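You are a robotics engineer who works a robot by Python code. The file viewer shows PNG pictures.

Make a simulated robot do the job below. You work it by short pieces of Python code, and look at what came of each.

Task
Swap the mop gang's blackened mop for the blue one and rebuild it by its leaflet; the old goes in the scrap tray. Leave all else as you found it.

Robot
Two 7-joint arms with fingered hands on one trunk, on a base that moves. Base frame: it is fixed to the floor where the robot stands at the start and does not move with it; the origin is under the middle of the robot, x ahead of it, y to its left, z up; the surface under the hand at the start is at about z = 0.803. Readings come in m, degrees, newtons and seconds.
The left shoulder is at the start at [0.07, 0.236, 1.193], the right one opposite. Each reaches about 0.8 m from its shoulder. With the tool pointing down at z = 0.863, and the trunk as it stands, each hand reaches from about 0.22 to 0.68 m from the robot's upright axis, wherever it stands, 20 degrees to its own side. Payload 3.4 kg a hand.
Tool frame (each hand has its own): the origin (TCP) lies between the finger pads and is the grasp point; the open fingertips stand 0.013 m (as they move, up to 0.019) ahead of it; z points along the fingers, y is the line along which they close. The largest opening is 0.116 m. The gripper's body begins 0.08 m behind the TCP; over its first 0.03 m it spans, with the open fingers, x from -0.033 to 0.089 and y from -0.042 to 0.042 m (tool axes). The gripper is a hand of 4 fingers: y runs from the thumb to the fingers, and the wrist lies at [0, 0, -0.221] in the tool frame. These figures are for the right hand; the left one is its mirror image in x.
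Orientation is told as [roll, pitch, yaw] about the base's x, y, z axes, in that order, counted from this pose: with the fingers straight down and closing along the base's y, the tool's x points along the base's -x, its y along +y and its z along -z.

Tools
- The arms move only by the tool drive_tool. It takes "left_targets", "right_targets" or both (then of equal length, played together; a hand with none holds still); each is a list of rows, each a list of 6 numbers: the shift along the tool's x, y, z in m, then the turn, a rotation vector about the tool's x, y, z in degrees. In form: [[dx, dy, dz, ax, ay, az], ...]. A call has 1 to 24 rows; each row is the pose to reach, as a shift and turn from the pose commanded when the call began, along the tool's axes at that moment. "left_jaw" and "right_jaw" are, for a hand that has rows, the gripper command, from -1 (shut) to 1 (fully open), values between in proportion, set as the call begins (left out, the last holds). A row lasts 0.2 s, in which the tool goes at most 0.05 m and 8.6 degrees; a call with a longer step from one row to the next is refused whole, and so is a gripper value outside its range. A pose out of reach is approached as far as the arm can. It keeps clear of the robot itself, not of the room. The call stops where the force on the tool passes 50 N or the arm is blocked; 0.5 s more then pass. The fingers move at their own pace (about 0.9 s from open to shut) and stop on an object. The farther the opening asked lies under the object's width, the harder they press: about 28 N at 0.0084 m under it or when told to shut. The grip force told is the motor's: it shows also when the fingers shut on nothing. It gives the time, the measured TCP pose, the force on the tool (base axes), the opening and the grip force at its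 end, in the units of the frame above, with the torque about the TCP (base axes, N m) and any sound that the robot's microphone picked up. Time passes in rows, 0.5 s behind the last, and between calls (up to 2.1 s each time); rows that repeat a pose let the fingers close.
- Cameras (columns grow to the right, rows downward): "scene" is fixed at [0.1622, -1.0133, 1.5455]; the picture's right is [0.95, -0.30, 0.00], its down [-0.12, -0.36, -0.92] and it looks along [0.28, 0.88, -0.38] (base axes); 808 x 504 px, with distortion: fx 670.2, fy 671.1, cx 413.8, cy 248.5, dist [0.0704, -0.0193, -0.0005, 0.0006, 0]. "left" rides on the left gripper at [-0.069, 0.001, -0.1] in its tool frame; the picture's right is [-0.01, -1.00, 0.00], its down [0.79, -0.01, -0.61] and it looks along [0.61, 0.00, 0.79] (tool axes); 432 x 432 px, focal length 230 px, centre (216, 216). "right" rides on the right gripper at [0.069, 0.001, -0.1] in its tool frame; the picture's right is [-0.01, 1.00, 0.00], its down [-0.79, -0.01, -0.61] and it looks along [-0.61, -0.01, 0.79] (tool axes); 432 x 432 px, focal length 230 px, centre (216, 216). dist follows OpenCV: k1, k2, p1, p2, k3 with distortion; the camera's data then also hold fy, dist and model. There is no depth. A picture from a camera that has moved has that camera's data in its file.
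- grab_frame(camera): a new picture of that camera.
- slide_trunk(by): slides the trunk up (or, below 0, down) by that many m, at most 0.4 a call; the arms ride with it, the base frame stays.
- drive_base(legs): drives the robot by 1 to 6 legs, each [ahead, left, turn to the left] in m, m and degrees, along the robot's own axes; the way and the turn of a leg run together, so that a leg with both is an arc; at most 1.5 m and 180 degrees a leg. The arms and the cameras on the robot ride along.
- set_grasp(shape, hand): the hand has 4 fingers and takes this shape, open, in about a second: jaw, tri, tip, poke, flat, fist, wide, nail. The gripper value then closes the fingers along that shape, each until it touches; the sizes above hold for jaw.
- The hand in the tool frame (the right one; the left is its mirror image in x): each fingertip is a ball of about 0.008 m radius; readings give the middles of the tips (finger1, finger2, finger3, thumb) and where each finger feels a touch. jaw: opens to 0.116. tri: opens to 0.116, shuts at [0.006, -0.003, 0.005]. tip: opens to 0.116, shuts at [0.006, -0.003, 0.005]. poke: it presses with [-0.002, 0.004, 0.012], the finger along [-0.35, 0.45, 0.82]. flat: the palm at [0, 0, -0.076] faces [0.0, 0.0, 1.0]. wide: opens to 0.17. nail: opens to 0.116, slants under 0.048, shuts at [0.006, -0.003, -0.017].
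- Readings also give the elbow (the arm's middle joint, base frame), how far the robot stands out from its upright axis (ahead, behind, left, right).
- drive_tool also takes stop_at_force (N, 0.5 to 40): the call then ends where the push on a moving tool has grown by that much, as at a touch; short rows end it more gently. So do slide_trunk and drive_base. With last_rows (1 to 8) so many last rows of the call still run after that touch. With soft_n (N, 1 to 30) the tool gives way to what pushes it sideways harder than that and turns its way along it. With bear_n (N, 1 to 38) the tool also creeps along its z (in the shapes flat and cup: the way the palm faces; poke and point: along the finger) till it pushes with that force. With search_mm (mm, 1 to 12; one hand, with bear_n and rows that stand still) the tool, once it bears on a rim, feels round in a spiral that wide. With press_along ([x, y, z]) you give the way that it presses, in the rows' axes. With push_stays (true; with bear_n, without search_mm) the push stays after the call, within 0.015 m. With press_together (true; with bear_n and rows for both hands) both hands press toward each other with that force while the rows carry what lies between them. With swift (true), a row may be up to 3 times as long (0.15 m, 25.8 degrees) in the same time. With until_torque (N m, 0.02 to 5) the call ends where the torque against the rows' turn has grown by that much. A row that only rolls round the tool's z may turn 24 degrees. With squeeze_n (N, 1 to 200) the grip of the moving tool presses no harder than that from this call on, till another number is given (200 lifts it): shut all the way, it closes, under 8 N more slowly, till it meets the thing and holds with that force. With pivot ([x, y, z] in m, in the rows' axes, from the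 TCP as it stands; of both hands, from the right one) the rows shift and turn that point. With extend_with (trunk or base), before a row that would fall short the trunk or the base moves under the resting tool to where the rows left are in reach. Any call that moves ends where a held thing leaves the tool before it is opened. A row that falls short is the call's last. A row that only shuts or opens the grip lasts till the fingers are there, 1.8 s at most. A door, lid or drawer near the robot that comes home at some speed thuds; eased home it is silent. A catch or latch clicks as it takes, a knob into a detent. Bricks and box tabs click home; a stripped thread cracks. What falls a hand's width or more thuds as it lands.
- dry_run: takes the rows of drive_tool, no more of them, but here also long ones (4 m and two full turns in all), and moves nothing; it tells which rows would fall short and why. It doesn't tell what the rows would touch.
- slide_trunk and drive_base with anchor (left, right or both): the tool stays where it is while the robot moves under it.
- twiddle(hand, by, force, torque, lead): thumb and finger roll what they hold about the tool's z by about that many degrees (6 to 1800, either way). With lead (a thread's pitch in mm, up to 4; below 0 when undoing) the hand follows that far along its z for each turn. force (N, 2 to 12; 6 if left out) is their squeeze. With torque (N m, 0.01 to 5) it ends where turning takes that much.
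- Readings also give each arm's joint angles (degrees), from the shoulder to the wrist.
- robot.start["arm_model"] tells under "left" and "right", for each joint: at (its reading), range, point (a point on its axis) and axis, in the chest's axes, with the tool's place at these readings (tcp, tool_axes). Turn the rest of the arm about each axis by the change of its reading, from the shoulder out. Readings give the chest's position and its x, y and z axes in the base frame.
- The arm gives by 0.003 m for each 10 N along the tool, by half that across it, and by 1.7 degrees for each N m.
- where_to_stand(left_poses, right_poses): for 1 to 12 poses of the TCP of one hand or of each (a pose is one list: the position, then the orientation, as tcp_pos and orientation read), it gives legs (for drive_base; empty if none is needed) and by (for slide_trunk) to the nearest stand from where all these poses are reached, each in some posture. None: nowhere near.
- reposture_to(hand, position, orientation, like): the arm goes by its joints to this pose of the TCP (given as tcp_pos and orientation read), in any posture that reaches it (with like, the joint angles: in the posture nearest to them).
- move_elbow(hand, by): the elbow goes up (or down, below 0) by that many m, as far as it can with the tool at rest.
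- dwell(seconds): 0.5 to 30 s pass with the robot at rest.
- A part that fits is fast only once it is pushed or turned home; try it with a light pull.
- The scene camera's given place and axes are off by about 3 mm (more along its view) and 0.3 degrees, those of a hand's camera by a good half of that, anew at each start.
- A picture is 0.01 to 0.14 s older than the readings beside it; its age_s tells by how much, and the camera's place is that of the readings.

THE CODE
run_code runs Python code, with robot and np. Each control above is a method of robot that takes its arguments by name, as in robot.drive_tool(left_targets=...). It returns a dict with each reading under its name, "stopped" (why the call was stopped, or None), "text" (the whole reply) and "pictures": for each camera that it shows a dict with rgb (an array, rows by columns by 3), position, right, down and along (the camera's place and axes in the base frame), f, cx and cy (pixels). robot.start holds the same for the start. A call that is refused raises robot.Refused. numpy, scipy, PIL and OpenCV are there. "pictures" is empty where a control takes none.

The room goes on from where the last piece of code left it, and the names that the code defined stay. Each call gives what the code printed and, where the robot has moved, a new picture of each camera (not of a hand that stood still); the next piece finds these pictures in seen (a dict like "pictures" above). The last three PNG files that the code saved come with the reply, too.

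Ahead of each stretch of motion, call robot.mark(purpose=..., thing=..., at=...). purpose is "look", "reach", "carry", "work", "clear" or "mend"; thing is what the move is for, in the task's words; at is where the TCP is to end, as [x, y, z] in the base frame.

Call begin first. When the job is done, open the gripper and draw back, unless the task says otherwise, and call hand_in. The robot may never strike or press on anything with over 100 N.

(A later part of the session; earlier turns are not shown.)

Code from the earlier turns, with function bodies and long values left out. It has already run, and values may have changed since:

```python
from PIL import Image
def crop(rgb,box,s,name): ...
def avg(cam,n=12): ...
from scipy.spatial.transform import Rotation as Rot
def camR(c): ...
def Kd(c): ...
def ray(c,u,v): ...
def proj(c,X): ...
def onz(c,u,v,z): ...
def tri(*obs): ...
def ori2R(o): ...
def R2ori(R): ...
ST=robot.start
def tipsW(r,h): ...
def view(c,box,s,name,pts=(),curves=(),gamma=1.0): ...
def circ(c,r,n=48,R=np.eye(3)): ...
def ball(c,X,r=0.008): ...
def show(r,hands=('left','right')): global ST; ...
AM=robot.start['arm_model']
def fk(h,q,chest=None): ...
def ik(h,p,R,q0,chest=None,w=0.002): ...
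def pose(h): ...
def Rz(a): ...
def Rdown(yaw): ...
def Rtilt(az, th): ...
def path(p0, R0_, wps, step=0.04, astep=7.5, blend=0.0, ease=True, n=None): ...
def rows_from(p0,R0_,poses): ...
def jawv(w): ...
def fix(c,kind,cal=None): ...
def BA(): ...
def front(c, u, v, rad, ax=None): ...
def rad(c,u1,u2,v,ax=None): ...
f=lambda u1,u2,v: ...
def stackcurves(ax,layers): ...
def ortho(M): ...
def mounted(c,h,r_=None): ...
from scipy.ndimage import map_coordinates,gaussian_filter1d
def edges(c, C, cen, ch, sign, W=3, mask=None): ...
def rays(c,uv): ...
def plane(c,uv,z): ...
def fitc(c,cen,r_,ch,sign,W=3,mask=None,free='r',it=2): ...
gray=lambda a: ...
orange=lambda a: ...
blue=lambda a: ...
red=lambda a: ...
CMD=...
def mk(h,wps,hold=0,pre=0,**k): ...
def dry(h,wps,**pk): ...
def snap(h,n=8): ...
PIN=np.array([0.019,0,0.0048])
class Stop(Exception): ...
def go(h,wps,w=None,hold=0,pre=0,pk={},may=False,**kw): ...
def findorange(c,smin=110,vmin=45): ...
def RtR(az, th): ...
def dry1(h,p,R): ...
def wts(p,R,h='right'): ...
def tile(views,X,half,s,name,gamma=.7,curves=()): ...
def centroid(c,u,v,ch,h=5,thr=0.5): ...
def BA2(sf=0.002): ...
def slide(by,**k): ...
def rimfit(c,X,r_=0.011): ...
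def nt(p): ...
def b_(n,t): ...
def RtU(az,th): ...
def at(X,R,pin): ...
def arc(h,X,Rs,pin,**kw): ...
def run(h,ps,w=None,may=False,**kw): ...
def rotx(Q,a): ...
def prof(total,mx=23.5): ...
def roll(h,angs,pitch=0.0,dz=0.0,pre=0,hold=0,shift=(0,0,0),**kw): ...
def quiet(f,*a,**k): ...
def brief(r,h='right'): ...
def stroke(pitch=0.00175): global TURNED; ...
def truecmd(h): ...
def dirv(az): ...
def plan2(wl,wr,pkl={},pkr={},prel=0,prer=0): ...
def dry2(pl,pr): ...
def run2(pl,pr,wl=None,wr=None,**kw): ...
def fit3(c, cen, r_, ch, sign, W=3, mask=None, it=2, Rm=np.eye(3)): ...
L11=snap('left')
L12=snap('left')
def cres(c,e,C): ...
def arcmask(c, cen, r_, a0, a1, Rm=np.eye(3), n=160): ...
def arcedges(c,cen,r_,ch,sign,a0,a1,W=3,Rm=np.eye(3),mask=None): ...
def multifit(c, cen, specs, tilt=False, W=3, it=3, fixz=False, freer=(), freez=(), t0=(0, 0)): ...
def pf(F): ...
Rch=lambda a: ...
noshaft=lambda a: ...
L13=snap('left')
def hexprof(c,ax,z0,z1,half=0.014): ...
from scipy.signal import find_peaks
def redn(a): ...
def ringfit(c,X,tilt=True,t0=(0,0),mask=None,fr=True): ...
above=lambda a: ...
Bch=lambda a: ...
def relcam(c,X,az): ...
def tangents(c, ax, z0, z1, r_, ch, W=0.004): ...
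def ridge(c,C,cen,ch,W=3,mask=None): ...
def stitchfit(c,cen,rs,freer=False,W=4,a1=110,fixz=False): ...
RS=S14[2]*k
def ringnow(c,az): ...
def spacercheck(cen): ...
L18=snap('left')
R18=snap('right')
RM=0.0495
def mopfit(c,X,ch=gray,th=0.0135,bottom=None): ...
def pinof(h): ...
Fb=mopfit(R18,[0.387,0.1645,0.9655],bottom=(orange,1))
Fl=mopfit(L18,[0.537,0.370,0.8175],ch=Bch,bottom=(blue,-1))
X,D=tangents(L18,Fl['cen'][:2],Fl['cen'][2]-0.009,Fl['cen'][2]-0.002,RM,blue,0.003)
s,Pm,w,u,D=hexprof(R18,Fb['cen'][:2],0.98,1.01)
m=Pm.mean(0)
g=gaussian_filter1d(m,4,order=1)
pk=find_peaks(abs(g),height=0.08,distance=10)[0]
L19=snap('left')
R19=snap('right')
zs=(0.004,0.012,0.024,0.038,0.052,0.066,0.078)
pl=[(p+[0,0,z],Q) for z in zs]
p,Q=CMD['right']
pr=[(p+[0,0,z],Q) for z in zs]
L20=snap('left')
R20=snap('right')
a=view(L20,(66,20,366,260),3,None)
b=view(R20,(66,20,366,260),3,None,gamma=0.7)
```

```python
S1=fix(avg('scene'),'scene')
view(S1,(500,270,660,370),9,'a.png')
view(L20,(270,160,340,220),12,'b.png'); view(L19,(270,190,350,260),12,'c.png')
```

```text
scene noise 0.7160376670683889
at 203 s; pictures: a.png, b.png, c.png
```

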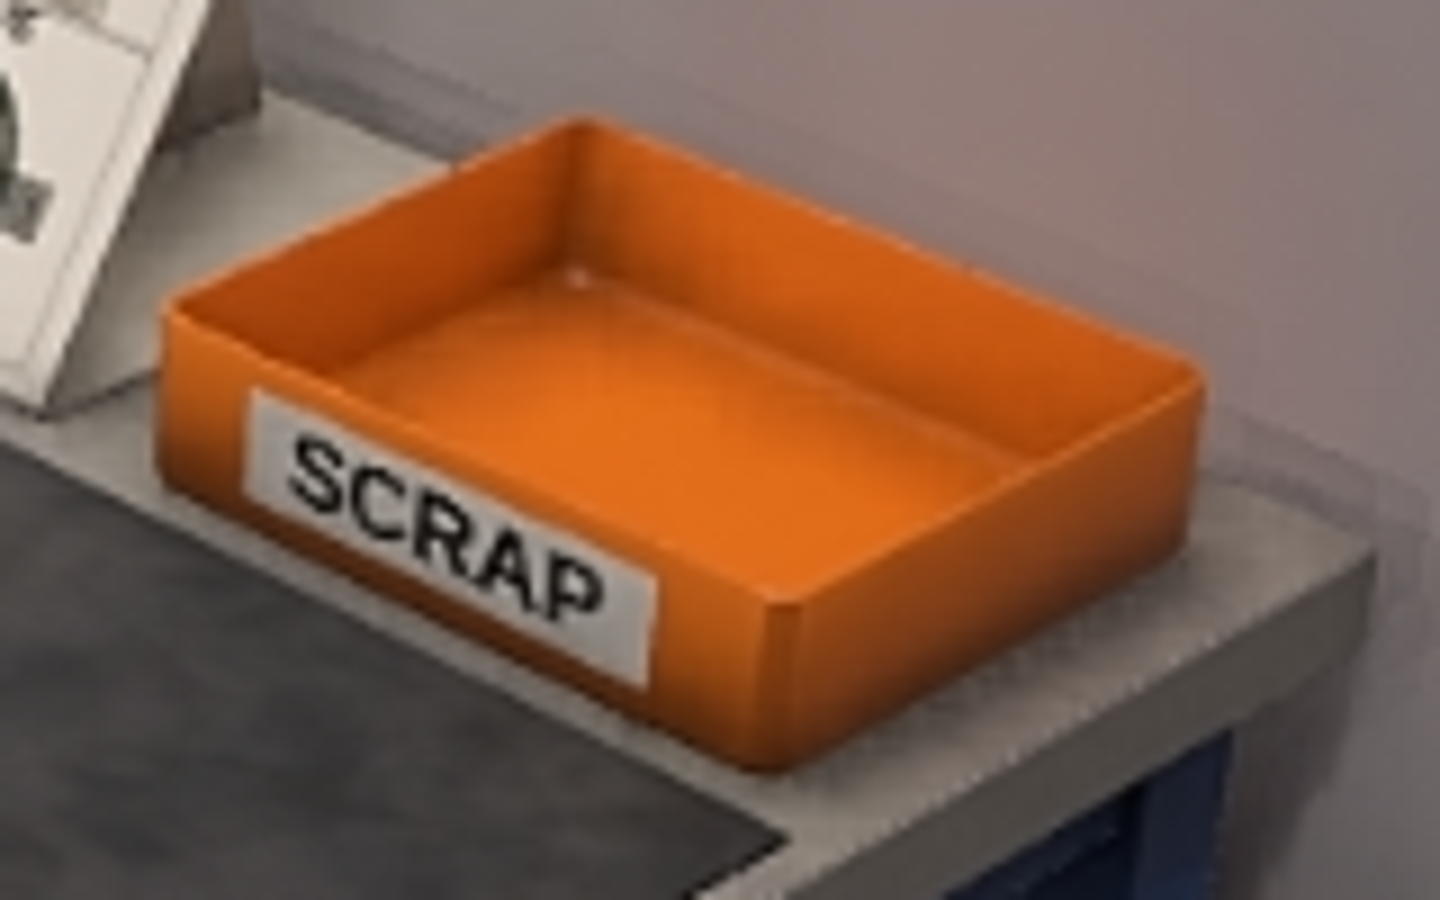

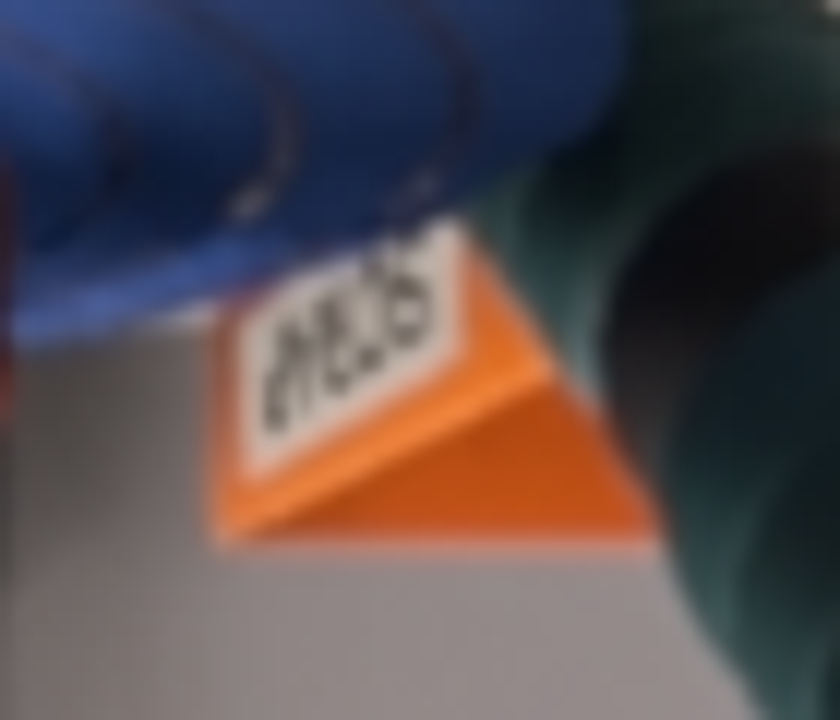

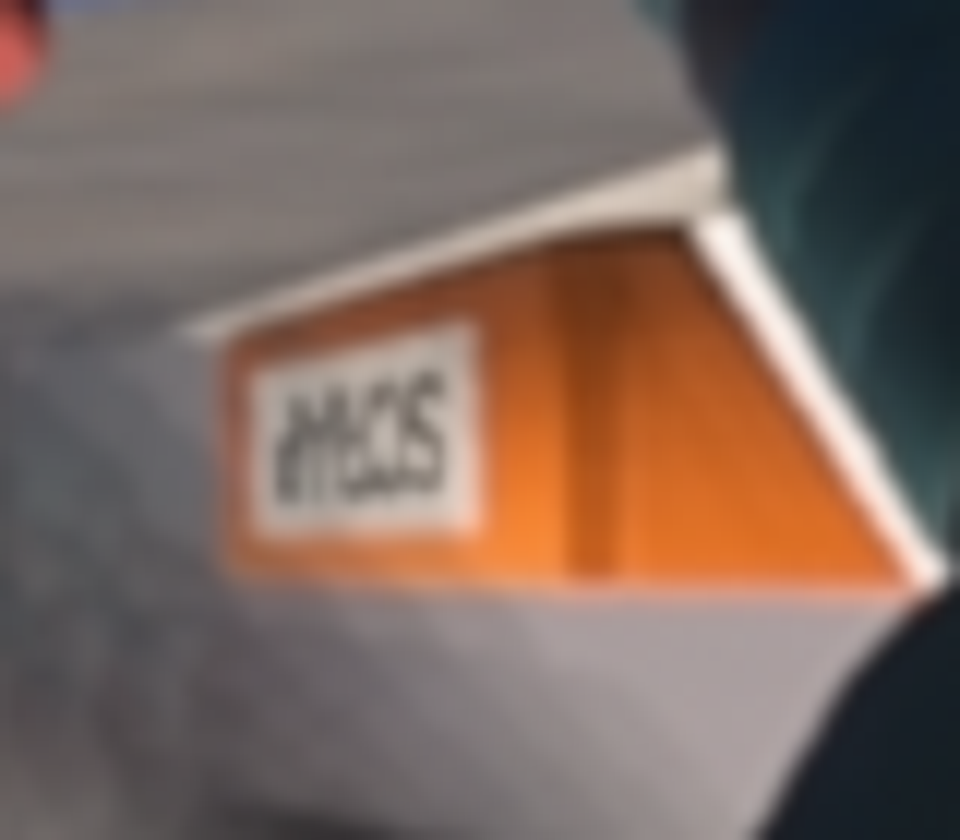

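```python
top=np.array([[155,305],[783,612],[1215,368],[585,112]])/9+[500,270]
bot=np.array([[150,478],[765,780],[1192,545]])/9+[500,270]
print(L19['position'])
for z in (0.843,0.846,0.85):
    T=plane(S1,top,z); print(z,T[:,:2].round(3).tolist(),[np.round(nt(t[:2]),3).tolist() for t in T],T.mean(0).round(4))
B_=plane(S1,bot,0.802); print(B_[:,:2].round(3).tolist())
print(tri([(S1,top[1]),(L20,np.array([222,545])/12+[270,160])]) if True else '')
TR=plane(S1,top,0.846); TC=TR.mean(0)
for az in (23,35,50):
  for th in (25,35,48):
    p,R=at([*TC[:2],0.815],RtR(az,th),PIN); print(az,th,wts(p,R))
```

```text
[0.4983 0.477  0.8465]
0.843 [[0.783, 0.208], [0.854, 0.03], [1.015, 0.102], [0.941, 0.276]] [[0.802, -0.117], [0.796, -0.309], [0.973, -0.306], [0.973, -0.117]] [0.8985 0.1539 0.843 ]
0.846 [[0.781, 0.203], [0.851, 0.025], [1.012, 0.097], [0.938, 0.27]] [[0.798, -0.121], [0.792, -0.312], [0.968, -0.309], [0.968, -0.121]] [0.8953 0.149  0.846 ]
0.85 [[0.777, 0.196], [0.847, 0.019], [1.007, 0.091], [0.933, 0.263]] [[0.792, -0.126], [0.786, -0.316], [0.961, -0.313], [0.961, -0.126]] [0.8911 0.1424 0.85  ]
[[0.778, 0.195], [0.851, 0.025], [1.006, 0.09]]
Traceback (most recent call last):
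  File "code102", line 7, in <module>
    print(tri([(S1,top[1]),(L20,np.array([222,545])/12+[270,160])]) if True else '')
          ~~~^^^^^^^^^^^^^^^^^^^^^^^^^^^^^^^^^^^^^^^^^^^^^^^^^^^^^^
  File "code3", line 21, in tri
    for c,u,v in obs:
        ^^^^^
ValueError: not enough values to unpack (expected 3, got 2)
at 203 s; pictures: none, as the robot has not moved
```

```python
TR=plane(S1,top,0.848); TC=TR.mean(0); print(TC,[np.round(nt(t[:2]),3).tolist() for t in TR])
for az in (23,40):
  for th in (15,25,35,48):
    p,R=at([*TC[:2],0.815],RtR(az,th),PIN); print(az,th,wts(p,R)[:330])
print(AM['right']['range'])
```

```text
[0.8932 0.1457 0.848 ] [[0.795, -0.123], [0.789, -0.314], [0.965, -0.311], [0.965, -0.124]]
23 15 legs: [[0.15, 0.225, 0.0], [0.0, 0.0, 60.0]] by: -0.1
23 25 legs: [[0.15, 0.075, 0.0], [0.0, 0.0, 60.0]] by: -0.1
23 35 legs: [[0.15, 0.0, 0.0], [0.0, 0.0, 60.0]] by: 0.0
23 48 legs: [[0.15, 0.15, 0.0], [0.0, 0.0, 30.0]] by: -0.1
40 15 legs: [[0.15, 0.075, 0.0], [0.0, 0.0, 60.0]] by: -0.1
40 25 legs: [[0.15, 0.075, 0.0], [0.0, 0.0, 60.0]] by: -0.1
40 35 legs: [[0.15, 0.075, 0.0], [0.0, 0.0, 60.0]] by: 0.0
40 48 legs: [[0.15, 0.15, 0.0], [0.0, 0.0, 30.0]] by: -0.1
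[[-66.0, 170.0], [-23.0, 147.0], [-147.0, 147.0], [2.0, 144.0], [-164.0, 164.0], [-115.0, 115.0], [-172.0, 172.0]]
at 203 s; pictures: scene
```

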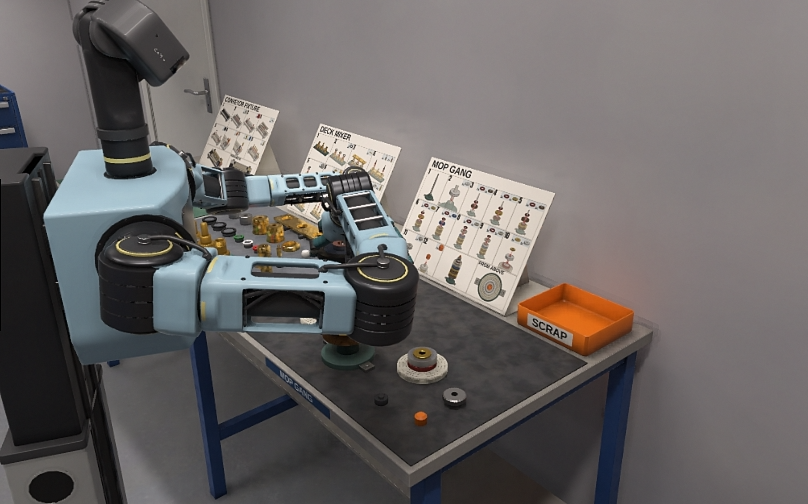

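```python
qR=np.array(ST['right_joint angles']); _,_,J=fk('right',qR); print(J.round(3), np.linalg.norm(J[3]-J[1]),np.linalg.norm(J[5]-J[3]))
print('next leg',plane(S1,np.array([[217,497.]]),0.0).round(3))
def chestat(x,y,h,dz=0): return (np.array([x,y,1.195+dz]),Rz(h))
def bnt(n_,t_): return np.array([0.919*n_-0.394*t_,0.394*n_+0.919*t_])
TP=bnt(0.868,-0.222); print(TP)
q0=[70,30,-70,50,-60,40,60]
for (x,y,h) in [(0.15,0.0,20),(0.15,0.05,20),(0.18,0.05,15),(0.12,0.03,30),(0.15,0.03,30),(0.15,0.06,30),(0.10,0.03,40),(0.12,0.03,40),(0.15,0.05,40),(0.08,0.0,50)]:
    out=[]
    for dz in (0,-0.06):
        p,R=at([*TP,0.815],RtR(25,28),PIN); q,e=ik('right',p,R,q0,chestat(x,y,h,dz)); out.append((round(e,1),q.round(0).tolist()))
    print(x,y,h,out)
```

```text
[[ 0.07  -0.169  1.197]
 [ 0.07  -0.236  1.197]
 [ 0.148 -0.261  1.187]
 [ 0.337 -0.294  1.166]
 [ 0.366 -0.197  1.176]
 [ 0.368  0.007  1.205]
 [ 0.372  0.048  1.168]] 0.2750137821211864 0.3047903805891249
next leg [[0.063 0.764 0.   ]]
[0.8852 0.138 ]
0.15 0.0 20 [(np.float64(31.9), [74.0, -4.0, -105.0, 11.0, -88.0, 42.0, 105.0]), (np.float64(19.1), [80.0, -5.0, -105.0, 11.0, -85.0, 49.0, 104.0])]
0.15 0.05 20 [(np.float64(11.6), [74.0, -0.0, -100.0, 11.0, -88.0, 43.0, 99.0]), (np.float64(0.0), [80.0, 4.0, -99.0, 19.0, -90.0, 50.0, 103.0])]
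0.18 0.05 15 [(np.float64(7.1), [74.0, -6.0, -103.0, 11.0, -88.0, 44.0, 102.0]), (np.float64(0.0), [81.0, 2.0, -101.0, 29.0, -94.0, 51.0, 111.0])]
0.12 0.03 30 [(np.float64(6.6), [73.0, 10.0, -96.0, 11.0, -89.0, 44.0, 98.0]), (np.float64(0.0), [81.0, 20.0, -98.0, 29.0, -93.0, 50.0, 109.0])]
0.15 0.03 30 [(np.float64(0.0), [75.0, 24.0, -98.0, 40.0, -103.0, 45.0, 120.0]), (np.float64(0.0), [80.0, 30.0, -95.0, 51.0, -105.0, 53.0, 123.0])]
0.15 0.06 30 [(np.float64(0.0), [74.0, 31.0, -95.0, 49.0, -107.0, 46.0, 121.0]), (np.float64(0.0), [79.0, 36.0, -92.0, 57.0, -108.0, 54.0, 123.0])]
0.1 0.03 40 [(np.float64(0.0), [74.0, 35.0, -96.0, 35.0, -95.0, 43.0, 111.0]), (np.float64(0.0), [79.0, 41.0, -93.0, 47.0, -101.0, 51.0, 116.0])]
0.12 0.03 40 [(np.float64(0.0), [72.0, 41.0, -93.0, 48.0, -105.0, 45.0, 121.0]), (np.float64(0.0), [77.0, 46.0, -90.0, 57.0, -108.0, 53.0, 122.0])]
0.15 0.05 40 [(np.float64(0.0), [67.0, 51.0, -85.0, 65.0, -117.0, 49.0, 130.0]), (np.float64(0.0), [72.0, 55.0, -83.0, 72.0, -115.0, 57.0, 129.0])]
0.08 0.0 50 [(np.float64(0.0), [71.0, 47.0, -94.0, 38.0, -95.0, 43.0, 112.0]), (np.float64(0.0), [77.0, 53.0, -90.0, 49.0, -102.0, 51.0, 116.0])]
at 203 s; pictures: none, as the robot has not moved
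```

```python
def bluefit(c,X0,t0=(0,0)):
    sp=[[RM,0,Bch,-1,0,60,None],[RM,-0.012,blue,-1,0,60,None],[0.0189,0.0100,Bch,-1,0,180,None],[0.0285,0.0085,Rch,-1,0,70,None]]
    return multifit(c,X0,sp,W=4,tilt=True,freez=(2,3),t0=t0)
p,Q=L20['tcp']
Fm=bluefit(L20,[0.535,0.369,0.8945]); pf(Fm)
S=stitchfit(L20,Fm['cen'],RS,W=2.5,a1=95); print(S)
view(L20,(86,70,346,220),6,'a.png',curves=Fm['curves']); view(L20,(180,180,240,210),24,'b.png')
F18=bluefit(L18,[0.536,0.3707,0.8165]); pf(F18)
```

```text
{'cen': array([0.5341, 0.3711, 0.8942]), 'tilt': array([ 0.2594, -0.8712]), 'r': array([0.0495, 0.0495, 0.0189, 0.0285]), 'dz': array([ 0.    , -0.012 ,  0.0107,  0.0098]), 'n': [53, 53, 160, 61], 'med': 0.2}
(array([0.534 , 0.3715, 0.8949]), array([ 0.9409, -0.7685]), array([0.0326, 0.0386, 0.0445]), 0.1)
{'cen': array([0.5361, 0.3707, 0.8168]), 'tilt': array([-0.228 , -0.3783]), 'r': array([0.0495, 0.0495, 0.0189, 0.0285]), 'dz': array([ 0.    , -0.012 ,  0.0107,  0.0097]), 'n': [54, 54, 160, 62], 'med': 0.12}
at 203 s; pictures: a.png, b.png
```

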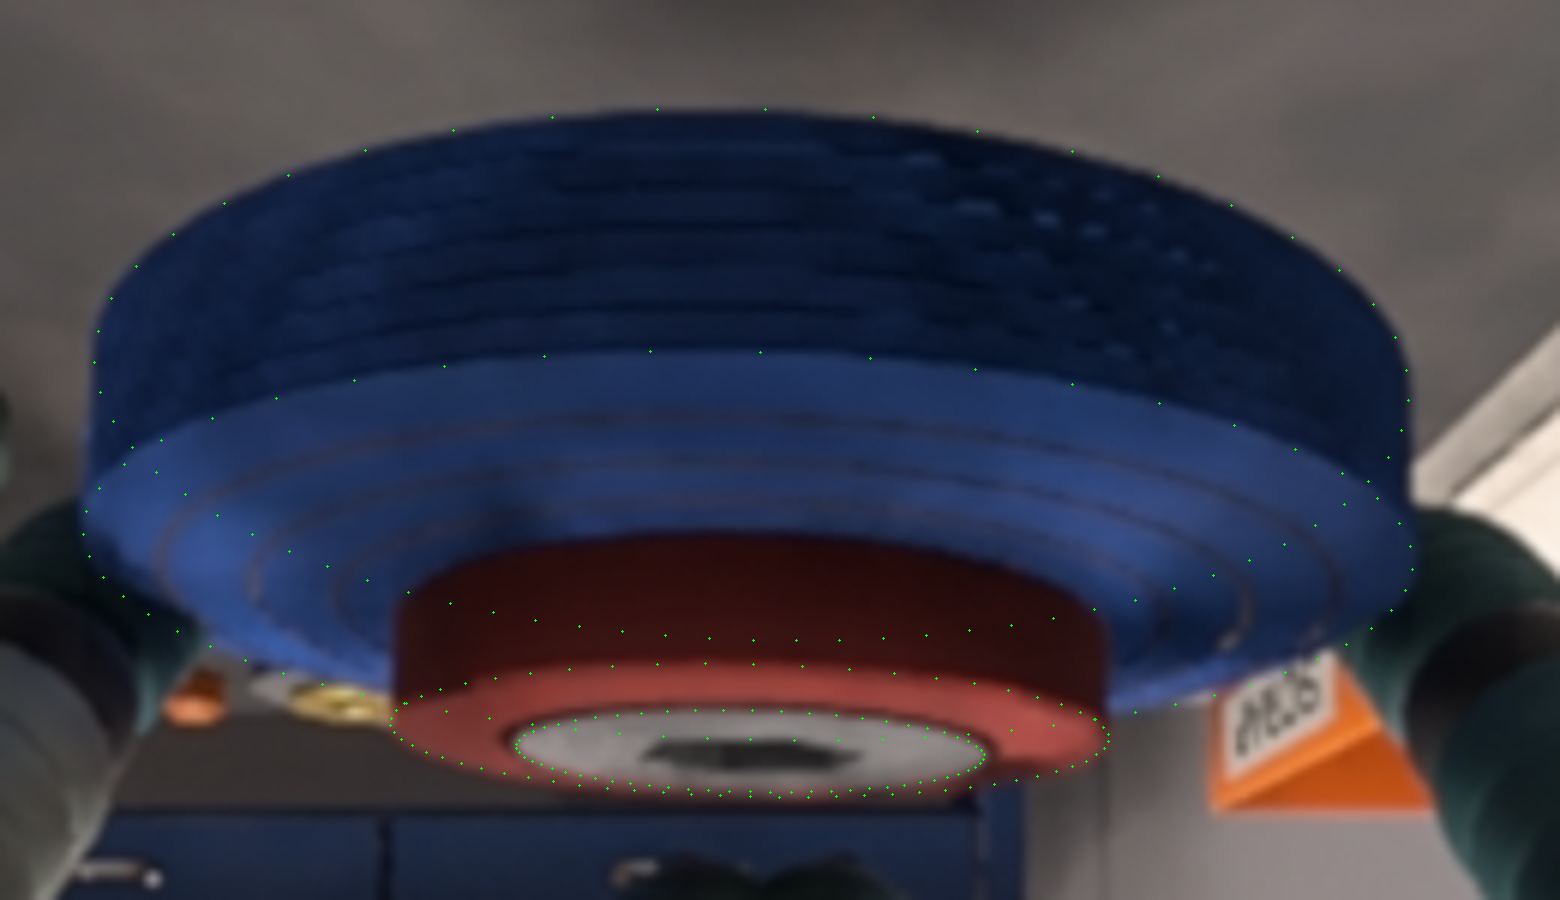

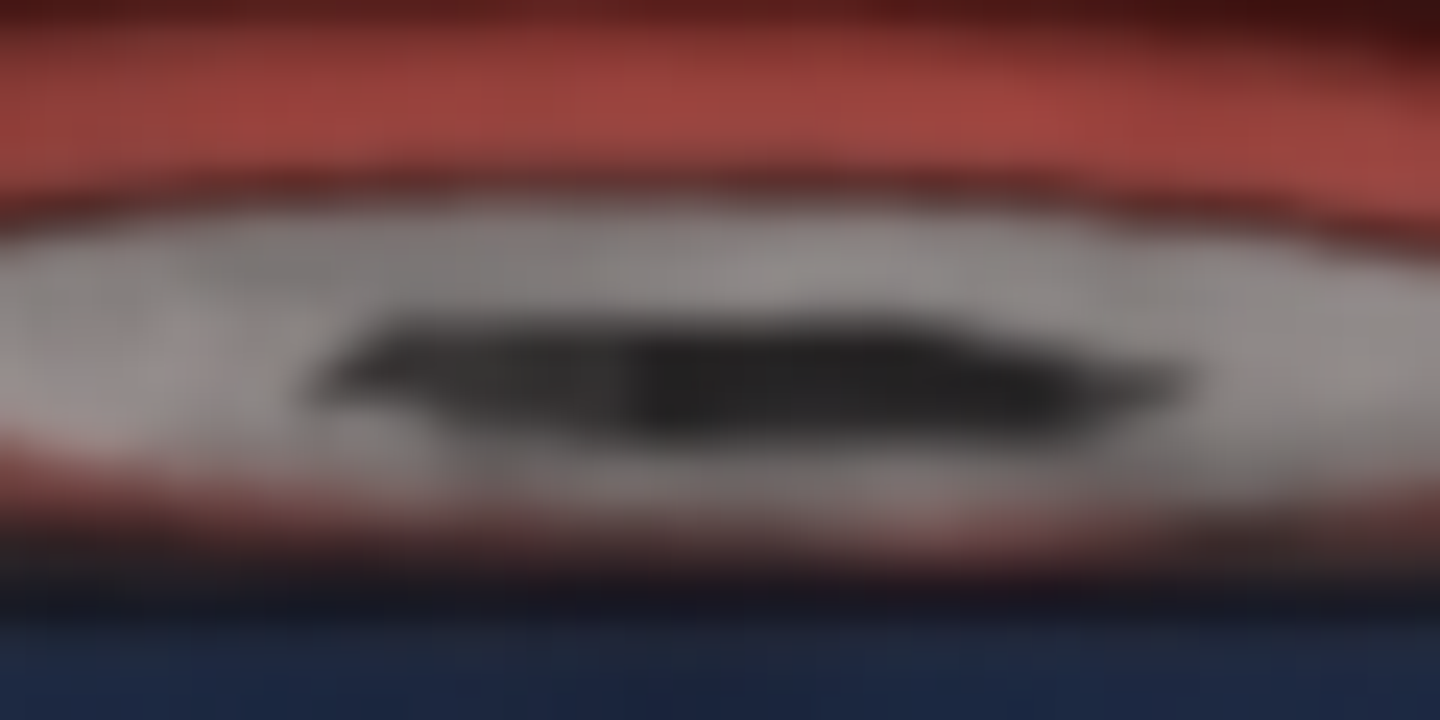

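```python
p,Q=L20['tcp']; MOPT=Q.T@(Fm['cen']-p); print(MOPT)
QP=Rz(-80.2+70.9)@Rot.from_rotvec(np.radians([-0.5,0.5,0])).as_matrix()@Q
AXL=np.array([0.3845,0.1637])
pe,_=at([*AXL,1.096],QP,MOPT)
p0,Q0=CMD['left']
wl=[(p0+[-0.02,-0.02,0.13],Q0),(pe+[0.03,0.06,0.012],QP),(pe,QP)]
p0,Q0=CMD['right']; QW=RtR(25,48); pw,_=at([0.71,0.03,1.0],QW,PIN)
wr=[(p0+[0,0,0.058],Q0),(p0+[0.09,-0.06,0.06],RtR(70,48)),(pw,QW)]
pl,pr=plan2(wl,wr,pkl=dict(step=0.03,blend=0.8),pkr=dict(step=0.032,astep=6.5,blend=0.3),prel=2)
print(len(pl))
for a,b in zip(pl,pr): print((a[0]+a[1]@MOPT).round(3),(b[0]+b[1]@PIN).round(3))
print(dry2(pl,pr)[:200])
q=qR.copy()
for f in np.linspace(0,1,5):
    q,e=ik('right',pw,QW,q,chestat(0.13*f,0.05*f,35*f)); print(f,round(e,1),q.round(0))
```

```text
[-0.016   0.0025  0.0031]
16
[0.532 0.369 0.892] [0.388 0.165 1.052]
[0.532 0.369 0.892] [0.388 0.165 1.082]
[0.529 0.367 0.908] [0.401 0.157 1.095]
[0.525 0.362 0.937] [0.424 0.14  1.095]
[0.52  0.358 0.965] [0.448 0.125 1.096]
[0.516 0.353 0.995] [0.472 0.109 1.096]
[0.509 0.345 1.02 ] [0.496 0.099 1.088]
[0.496 0.328 1.036] [0.521 0.09  1.077]
[0.48  0.308 1.05 ] [0.546 0.082 1.067]
[0.464 0.287 1.064] [0.572 0.074 1.057]
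[0.448 0.267 1.078] [0.597 0.066 1.046]
[0.433 0.247 1.092] [0.622 0.058 1.036]
[0.417 0.225 1.103] [0.647 0.05  1.026]
[0.403 0.201 1.104] [0.673 0.042 1.015]
[0.39  0.176 1.098] [0.699 0.033 1.005]
[0.384 0.164 1.096] [0.71 0.03 1.  ]
every row is in reach
left fingertips at the last pose, as now bent (base frame): [[0.335, 0.155, 1.091], [0.387, 0.139, 1.12], [0.398, 0.141, 1.12], [0.441, 0.174, 1.092]]
right fingertips at the las
0.0 0.0 [  85.    6.  -86.   53. -119.   46.  121.]
0.25 0.0 [  83.   31.  -86.   83. -129.   53.  138.]
0.5 0.0 [  82.   52.  -86.  105. -134.   58.  147.]
0.75 0.0 [  81.   72.  -86.  123. -137.   61.  154.]
1.0 0.0 [  80.   95.  -87.  139. -139.   61.  158.]
at 203 s; pictures: scene
```

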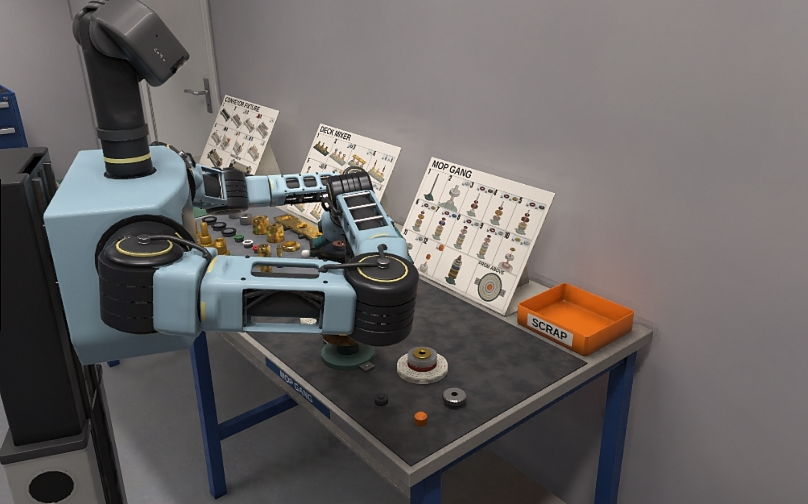

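```python
p0,Q0=CMD['right']; pw,_=at([0.73,0.04,0.99],QW,PIN)
first=[(p0+[0,0,z],Q0) for z in (0.012,0.034,0.056)]
pl=[CMD['left']]*2+path(*CMD['left'],wl,step=0.03,blend=0.8,n=15)
pr=first+path(*first[-1],[(p0+[0.012,-0.008,0.07],Q0),(p0+[0.09,-0.06,0.066],RtR(70,48)),(pw,QW)],step=0.032,astep=6.5,blend=0.4,n=14)
t=dry2(pl,pr); print(t[:60]); assert t.startswith('every row')
robot.mark(purpose='carry',thing='blue mop to the spindle; blackened mop toward the scrap tray',at=list(map(float,pe)))
r=run2(pl,pr)
L21=snap('left'); R21=snap('right')
a=view(L21,(66,0,366,260),3,None); b=view(R21,(66,0,366,260),3,None,gamma=0.7)
Image.fromarray(np.hstack([a,b])).save('a.png')
```

```text
every row is in reach
left fingertips at the last pose, as n
t 207.9 stopped: None
left {'tcp_pos': [0.3866, 0.1556, 1.1093], 'orientation': [0.3, 48.0, 100.2], 'force': [-0.6, -0.3, -1.0], 'ft_torque': [-0.02, 0.01, 0.0], 'width': 0.0615, 'gripper_force': 7.7, 'shape': 'jaw', 'fingertips': [[-0.0196, 0.0544, 0.0056], [0.02, 0.0064, 0.0055], [0.0191, -0.005, 0.0049], [-0.0194, -0.0544, 0.0053]], 'touch': [[-0.0176, 0.0512, 0.0038], None, None, [-0.0191, -0.0482, 0.0059]], 'joint angles': [38.2, 76.6, -21.3, 128.4, -60.8, 69.9, 55.7], 'elbow': [0.1393, 0.5011, 1.153]}
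right {'tcp_pos': [0.7362, 0.0448, 1.0098], 'orientation': [-0.2, -48.3, 25.5], 'force': [-0.4, -0.4, -0.8], 'ft_torque': [0.0, -0.02, -0.02], 'width': 0.0592, 'gripper_force': 8.1, 'shape': 'tip', 'fingertips': [[0.0187, 0.0564, 0.0054], [-0.0191, 0.0062, 0.0039], [-0.0191, -0.0044, 0.0042], [0.0178, -0.0537, 0.0051]], 'touch': [[0.0182, 0.0498, 0.0033], None, None, [0.0194, -0.0486, 0.0036]], 'joint angles': [83.5, 1.6, -83.9, 45.4, -118.4, 44.3, 116.5], 'elbow': [0.3442, -0.2157, 1.1627]}
{"left joints allow a turn about the tool's z of": [230.0, -120.0], "right joints allow a turn about the tool's z of": [60.0, -290.0], 'trunk travel left (down, up)': [-0.701, 0.239], 'robot x, y, heading': [0.0002, -0.0021, 0.0], 'chest position': [0.0037, 0.0009, 1.1938]}
left off [-1.9 -0.3 -0.6]
right off [-2.1  0.9  2.5]
left noise 4.379685279577264
right noise 2.959386995601232
at 208 s; pictures: scene, right, left, a.png
```

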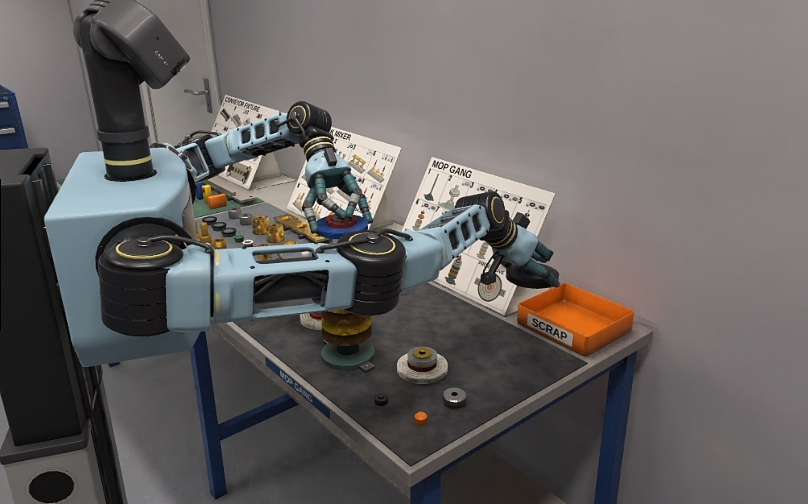

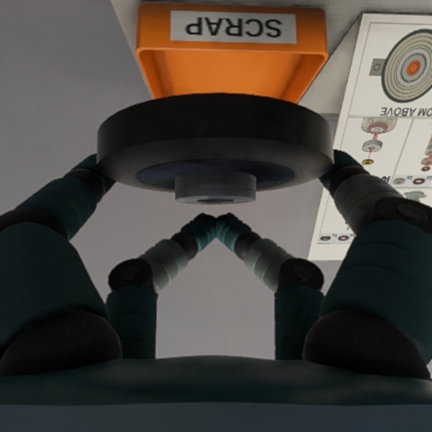

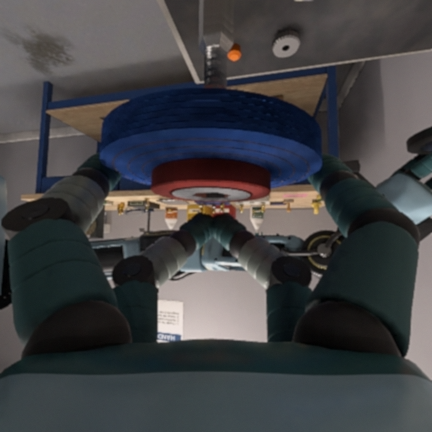

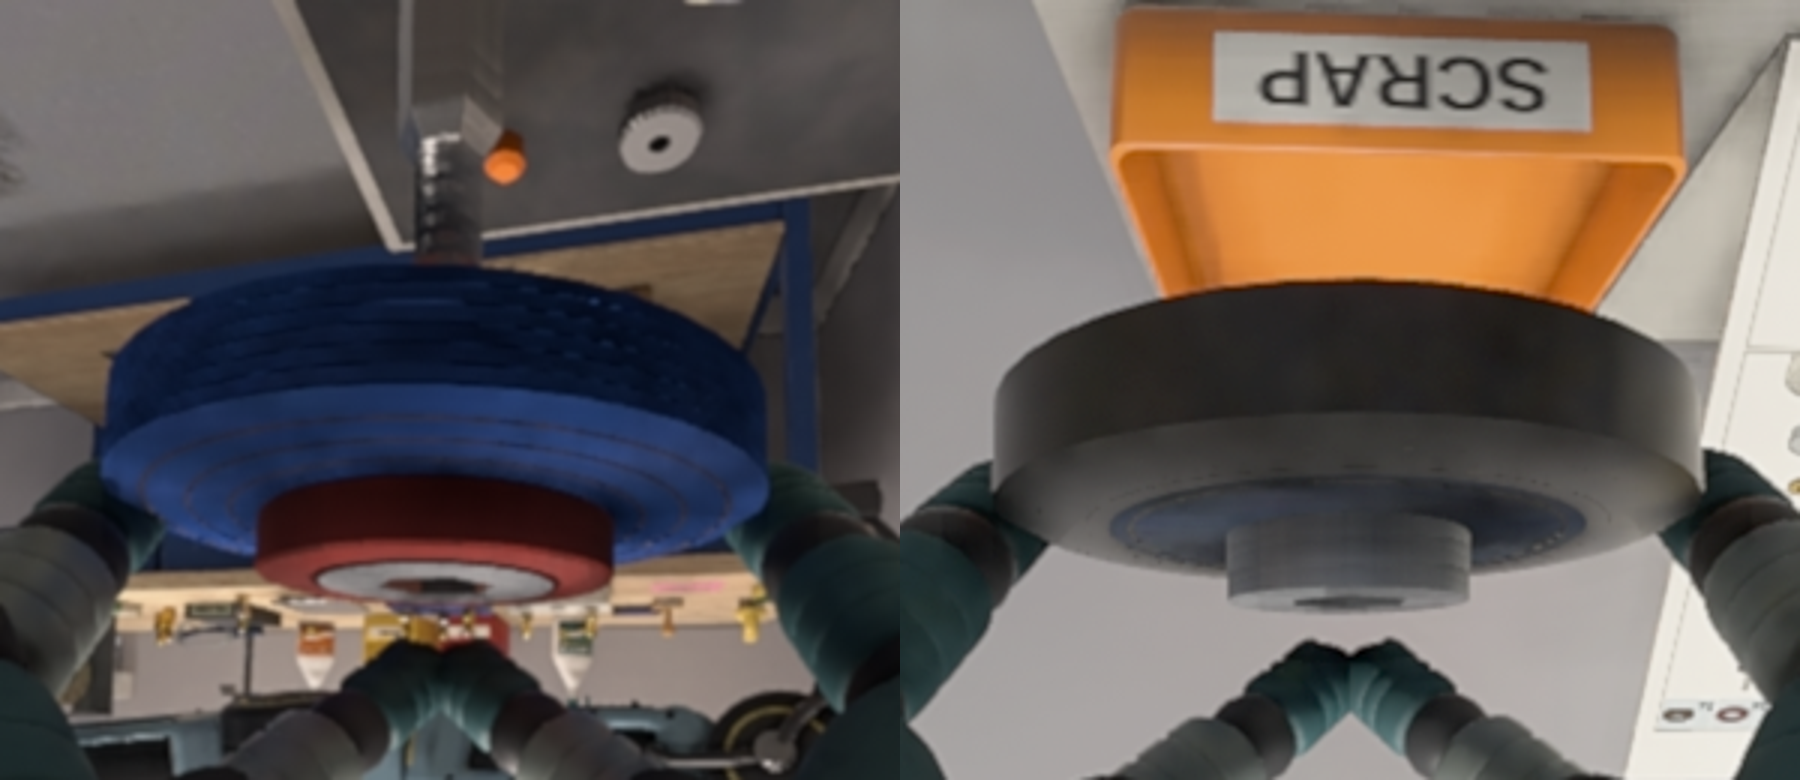

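```python
p,Q=L21['tcp']; Fm=bluefit(L21,p+Q@MOPT); pf(Fm); print(Q.T@(Fm['cen']-p))
for nm,c,z0,z1 in (('L21',L21,1.034,1.048),('L13',L13,1.029,1.036),('L11',L11,1.03,1.042)):
    s,Pm,w,u,D=hexprof(c,AXL,z0,z1); m=Pm.mean(0); g=gaussian_filter1d(m,4,order=1); pk=find_peaks(abs(g),height=0.15,distance=10)[0]; print(nm,D.round(4),(s[pk]*1e3).round(2),g[pk].round(2))
lay=[(1.016,0.0092),(1.026,0.00575),(1.070,0.005)]
a=view(L21,(186,10,246,110),9,None,curves=stackcurves(AXL,lay),gamma=0.7); b=view(L13,(186,80,246,190),9,None,curves=stackcurves(AXL,lay),gamma=0.7)[:900]
c_=view(L11,(186,250,246,350),9,None,curves=stackcurves(AXL,lay),gamma=0.7)
Image.fromarray(np.hstack([a,b,c_])).save('a.png')
```

```text
{'cen': array([0.3827, 0.1635, 1.0948]), 'tilt': array([ 0.3707, -0.641 ]), 'r': array([0.0495, 0.0495, 0.0189, 0.0285]), 'dz': array([ 0.    , -0.012 ,  0.0108,  0.0099]), 'n': [53, 42, 151, 62], 'med': 0.2}
[-0.0164  0.0024  0.0034]
L21 0.1121 [-13.65 -12.9  -12.4  -11.35  -9.25  -6.2   -4.7   -2.85   1.6    3.55
   5.2    7.    11.2 ] [ 0.26  0.21  0.19  0.21 -0.74 -1.9   1.07 -0.94  0.18  0.25  0.54  0.16
 -0.17]
L13 0.1136 [-11.9  -10.8   -8.35  -7.2   -6.    -4.35  -3.15  -1.45   0.15   4.1
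   5.6 ] [ 0.85 -0.19 -0.18  0.2  -0.43  0.6  -0.43  2.55 -1.63  0.41 -0.97]
L11 0.1101 [-13.75 -12.75  -6.9   -5.4   -3.05  -0.8    0.45   1.45   2.55   4.
   5.4 ] [-0.46  1.36  0.87 -3.11  1.46 -0.78 -1.02  0.59 -1.23  0.21  3.71]
at 208 s; pictures: a.png
```

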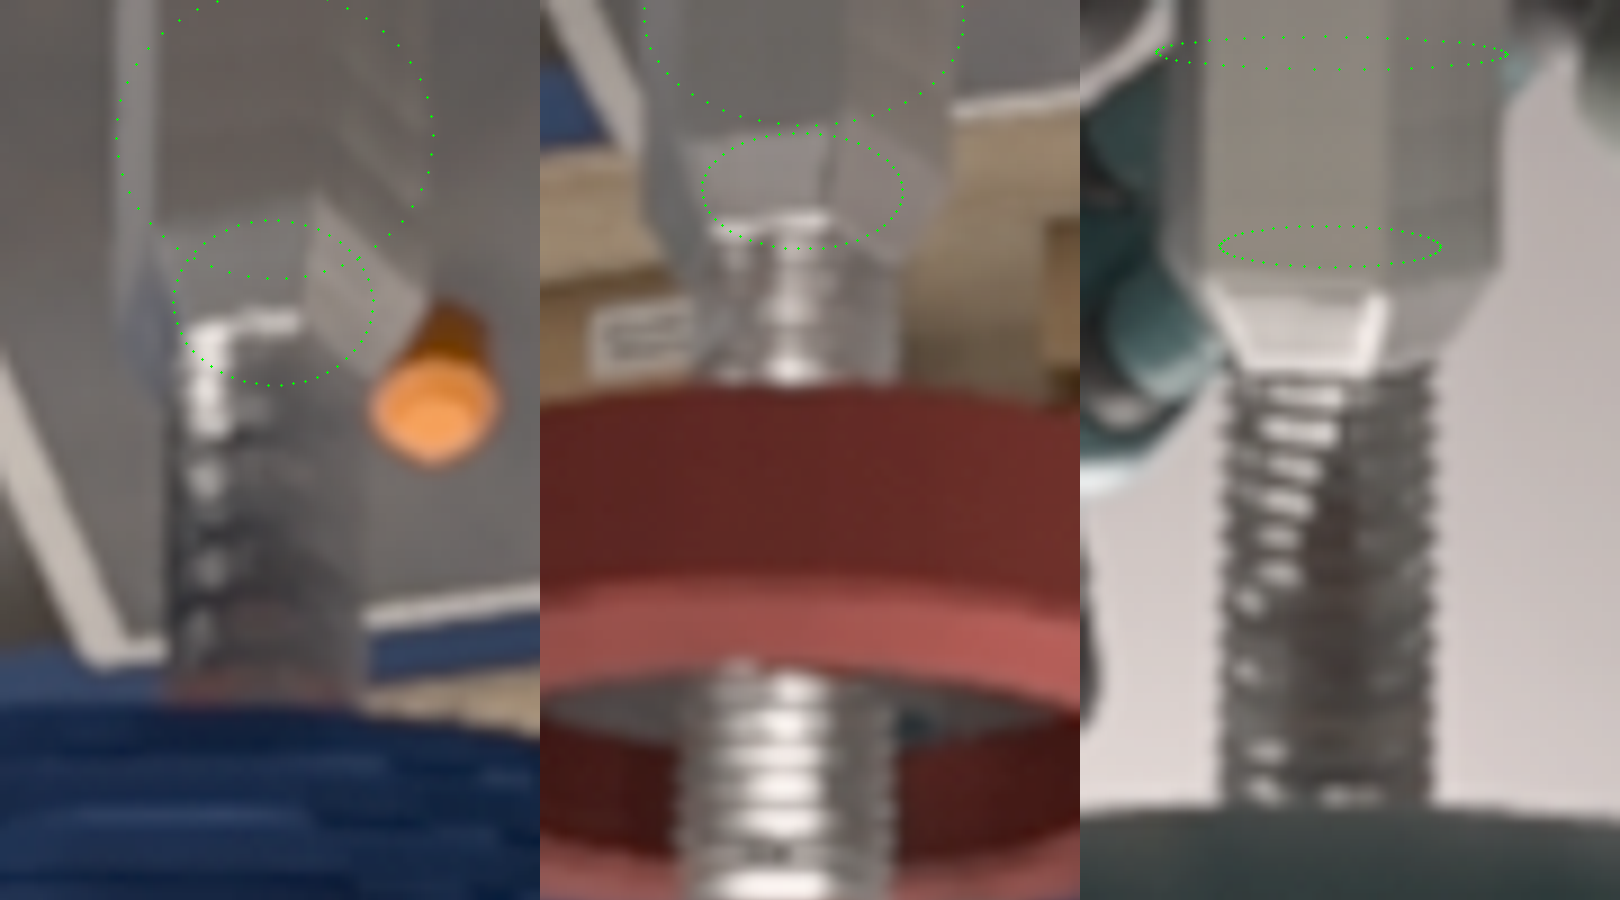

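```python
X=tri([(L11,211.6,291.0),(L13,212.7,104.5)]); print(X)
Xc=X[0] if isinstance(X,tuple) else X
for c,uv in ((L13,(212.7,104.5)),(L21,(214.5,45.8))): print(plane(c,np.array([uv]),Xc[2]).round(4))
for nm,c in (('L11',L11),('L12',L12),('L13',L13),('L21',L21)): print(nm,c['position'].round(4))
view(L13,(186,160,246,200),14,'a.png',curves=stackcurves(AXL,[(1.070,0.005)]))
```

```text
Traceback (most recent call last):
  File "code109", line 1, in <module>
    X=tri([(L11,211.6,291.0),(L13,212.7,104.5)]); print(X)
  File "code3", line 21, in tri
    for c,u,v in obs:
        ^^^^^
ValueError: not enough values to unpack (expected 3, got 2)
at 208 s; pictures: none, as the robot has not moved
```

```python
def tri2(obs):
    A=np.zeros((3,3)); b=np.zeros(3)
    for c,uv in obs:
        d=rays(c,np.array([uv],float))[0]; d=d/np.linalg.norm(d); M_=np.eye(3)-np.outer(d,d); A+=M_; b+=M_@c['position']
    return np.linalg.solve(A,b)
Xc=tri2([(L11,(211.6,291.0)),(L13,(212.7,104.5))]); print(Xc.round(4))
for c,uv in ((L13,(212.7,104.5)),(L21,(214.5,45.8))): print(plane(c,np.array([uv]),Xc[2]).round(4))
for nm,c in (('L11',L11),('L12',L12),('L13',L13),('L21',L21)): print(nm,c['position'].round(4))
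print(plane(L13,np.array([[(1422-960)/6+136,594/6+86]]),1.070))
```

```text
[0.3825 0.1691 1.031 ]
[[0.3824 0.1691 1.031 ]]
[[0.3828 0.168  1.031 ]]
L11 [0.3656 0.2721 1.0059]
L12 [0.3653 0.2738 1.0187]
L13 [0.3654 0.2757 1.0945]
L21 [0.365  0.2741 1.1249]
[[0.3836 0.1648 1.07  ]]
at 208 s; pictures: none, as the robot has not moved
```

```python
robot.mark(purpose='carry',thing='blue mop down the spindle',at=[0.388,0.1556,0.979])
p,Q=CMD['left']; d=np.array([0.0014,0,0])
r=run('left',[(p+d+[0,0,-z],Q) for z in (0.005,0.012,0.02,0.032,0.044)],may=True,stop_at_force=3)
L22=snap('left'); p,Q=L22['tcp']; Fm=bluefit(L22,p+Q@MOPT); pf(Fm)
view(L22,(106,20,326,250),5,'a.png',curves=[circ([*Fm['cen'][:2],1.070],0.005)])
```

```text
5 rows
t 210.3 stopped: None
left {'tcp_pos': [0.3909, 0.1555, 1.0649], 'orientation': [0.3, 48.0, 100.2], 'force': [0.8, -0.4, -0.2], 'ft_torque': [-0.04, -0.01, -0.04], 'width': 0.0613, 'gripper_force': 8.4, 'shape': 'jaw', 'fingertips': [[-0.0186, 0.0538, 0.0049], [0.02, 0.0064, 0.0055], [0.0191, -0.005, 0.0049], [-0.0194, -0.0544, 0.0053]], 'touch': [[-0.0185, 0.051, 0.0043], None, None, [-0.0185, -0.0475, 0.0059]], 'joint angles': [31.1, 78.7, -23.5, 129.1, -63.2, 63.5, 50.1], 'elbow': [0.1242, 0.5018, 1.1515]}
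{"left joints allow a turn about the tool's z of": [230.0, -120.0], 'trunk travel left (down, up)': [-0.701, 0.239], 'robot x, y, heading': [0.0002, -0.0021, 0.0], 'chest position': [0.0037, 0.0008, 1.1938]}
  off command, mm [ 1.  -0.4 -1. ]
left noise 3.246804392587423
{'cen': array([0.3869, 0.1634, 1.0503]), 'tilt': array([ 0.5136, -0.4686]), 'r': array([0.0495, 0.0495, 0.0189, 0.0285]), 'dz': array([ 0.    , -0.012 ,  0.0109,  0.01  ]), 'n': [53, 49, 156, 63], 'med': 0.19}
at 210 s; pictures: scene, left, a.png
```

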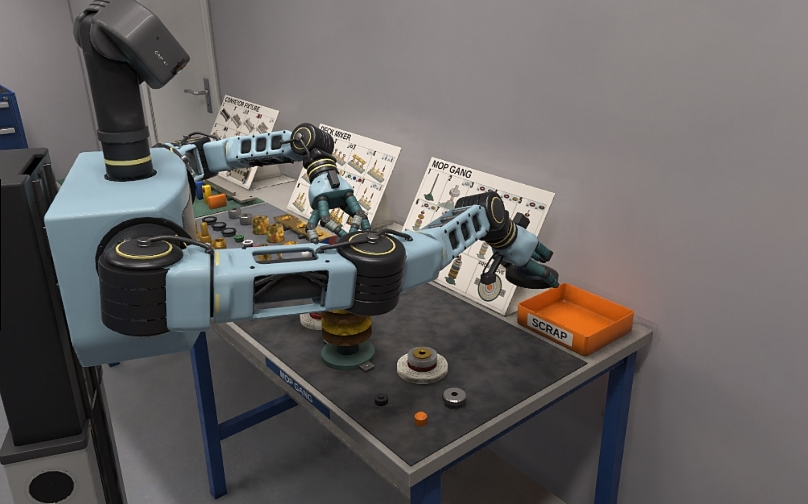

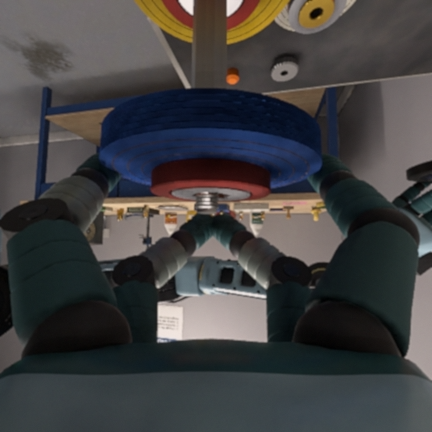

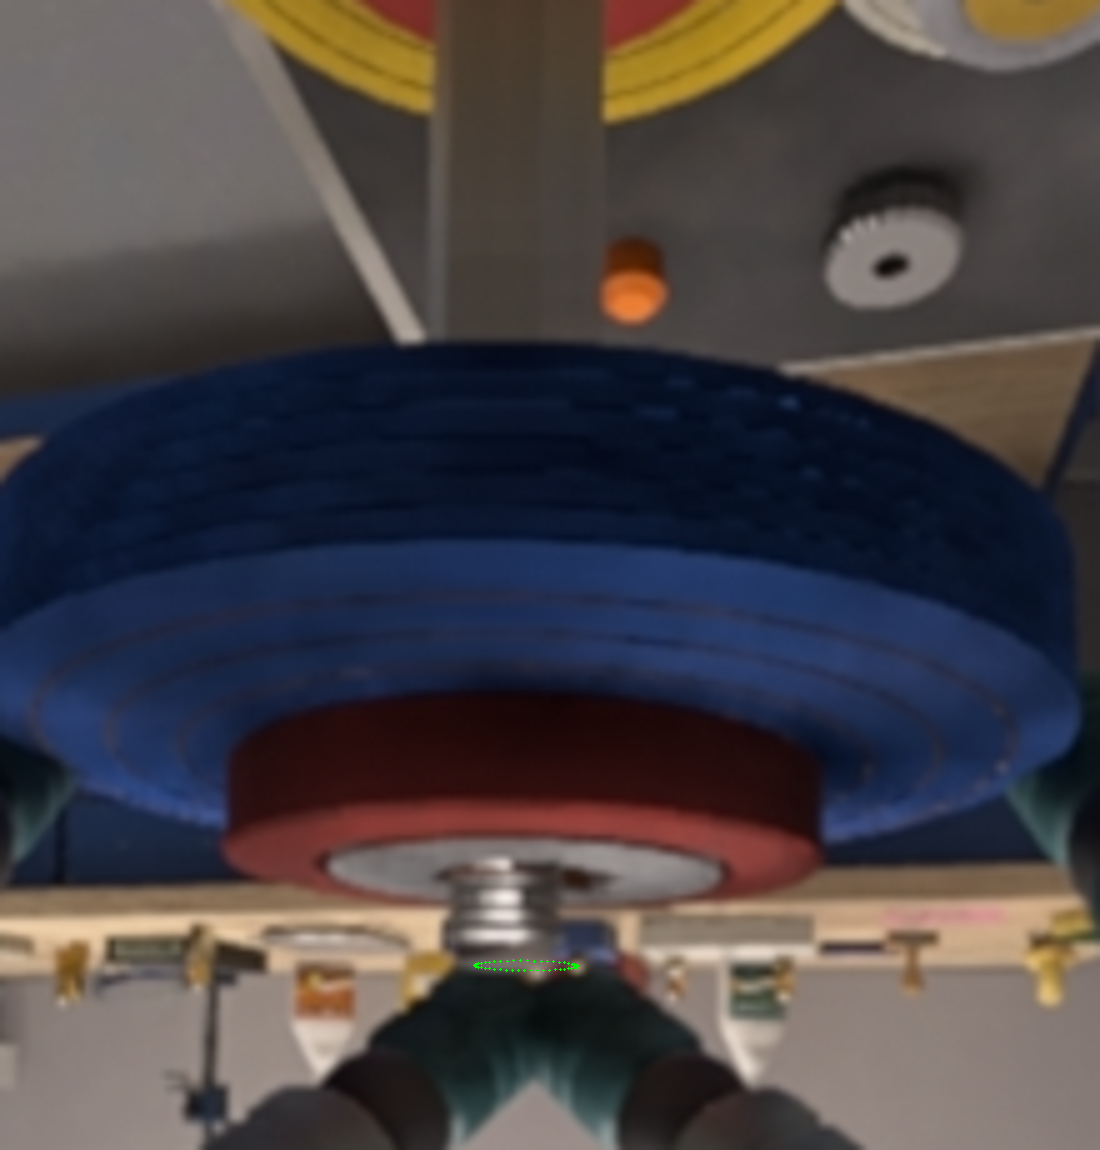

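```python
s,Pm,w,u,D=hexprof(L22,Fm['cen'][:2],0.985,1.015); m=Pm.mean(0); g=gaussian_filter1d(m,4,order=1); pk=find_peaks(abs(g),height=0.08,distance=10)[0]; print(D.round(4),np.degrees(np.arctan2(w[1],w[0])).round(2),(s[pk]*1e3).round(2),g[pk].round(2))
ns=lambda a:not(188<a[0]<232)
Y=multifit(L22,[*AXL,0.9415],[[RM,0,orange,-1,100,180,ns]],W=5); pf(Y)
Y=multifit(L22,[*AXL,0.9415],[[RM,0,orange,-1,100,180,ns]],W=5,fixz=True); pf(Y)
Y11=multifit(L11,[*AXL,0.9415],[[RM,0,orange,-1,0,60,None]],W=5,fixz=True); pf(Y11)
view(L22,(126,0,306,60),8,'a.png',curves=Y['curves']); view(L22,(180,180,240,222),20,'b.png')
```

```text
0.112 -80.97 [-11.95 -10.55  -8.85   0.85   7.05   8.6   12.2 ] [-0.3   0.55 -0.64  0.12  0.19  0.11 -0.15]
{'cen': array([0.3858, 0.1624, 0.9388]), 'tilt': array([0., 0.]), 'r': array([0.0495]), 'dz': array([0]), 'n': [45], 'med': 0.11}
{'cen': array([0.3854, 0.1658, 0.9415]), 'tilt': array([0., 0.]), 'r': array([0.0495]), 'dz': array([0]), 'n': [45], 'med': 0.2}
{'cen': array([0.3857, 0.1652, 0.9415]), 'tilt': array([0., 0.]), 'r': array([0.0495]), 'dz': array([0]), 'n': [19], 'med': 0.59}
at 210 s; pictures: a.png, b.png
```

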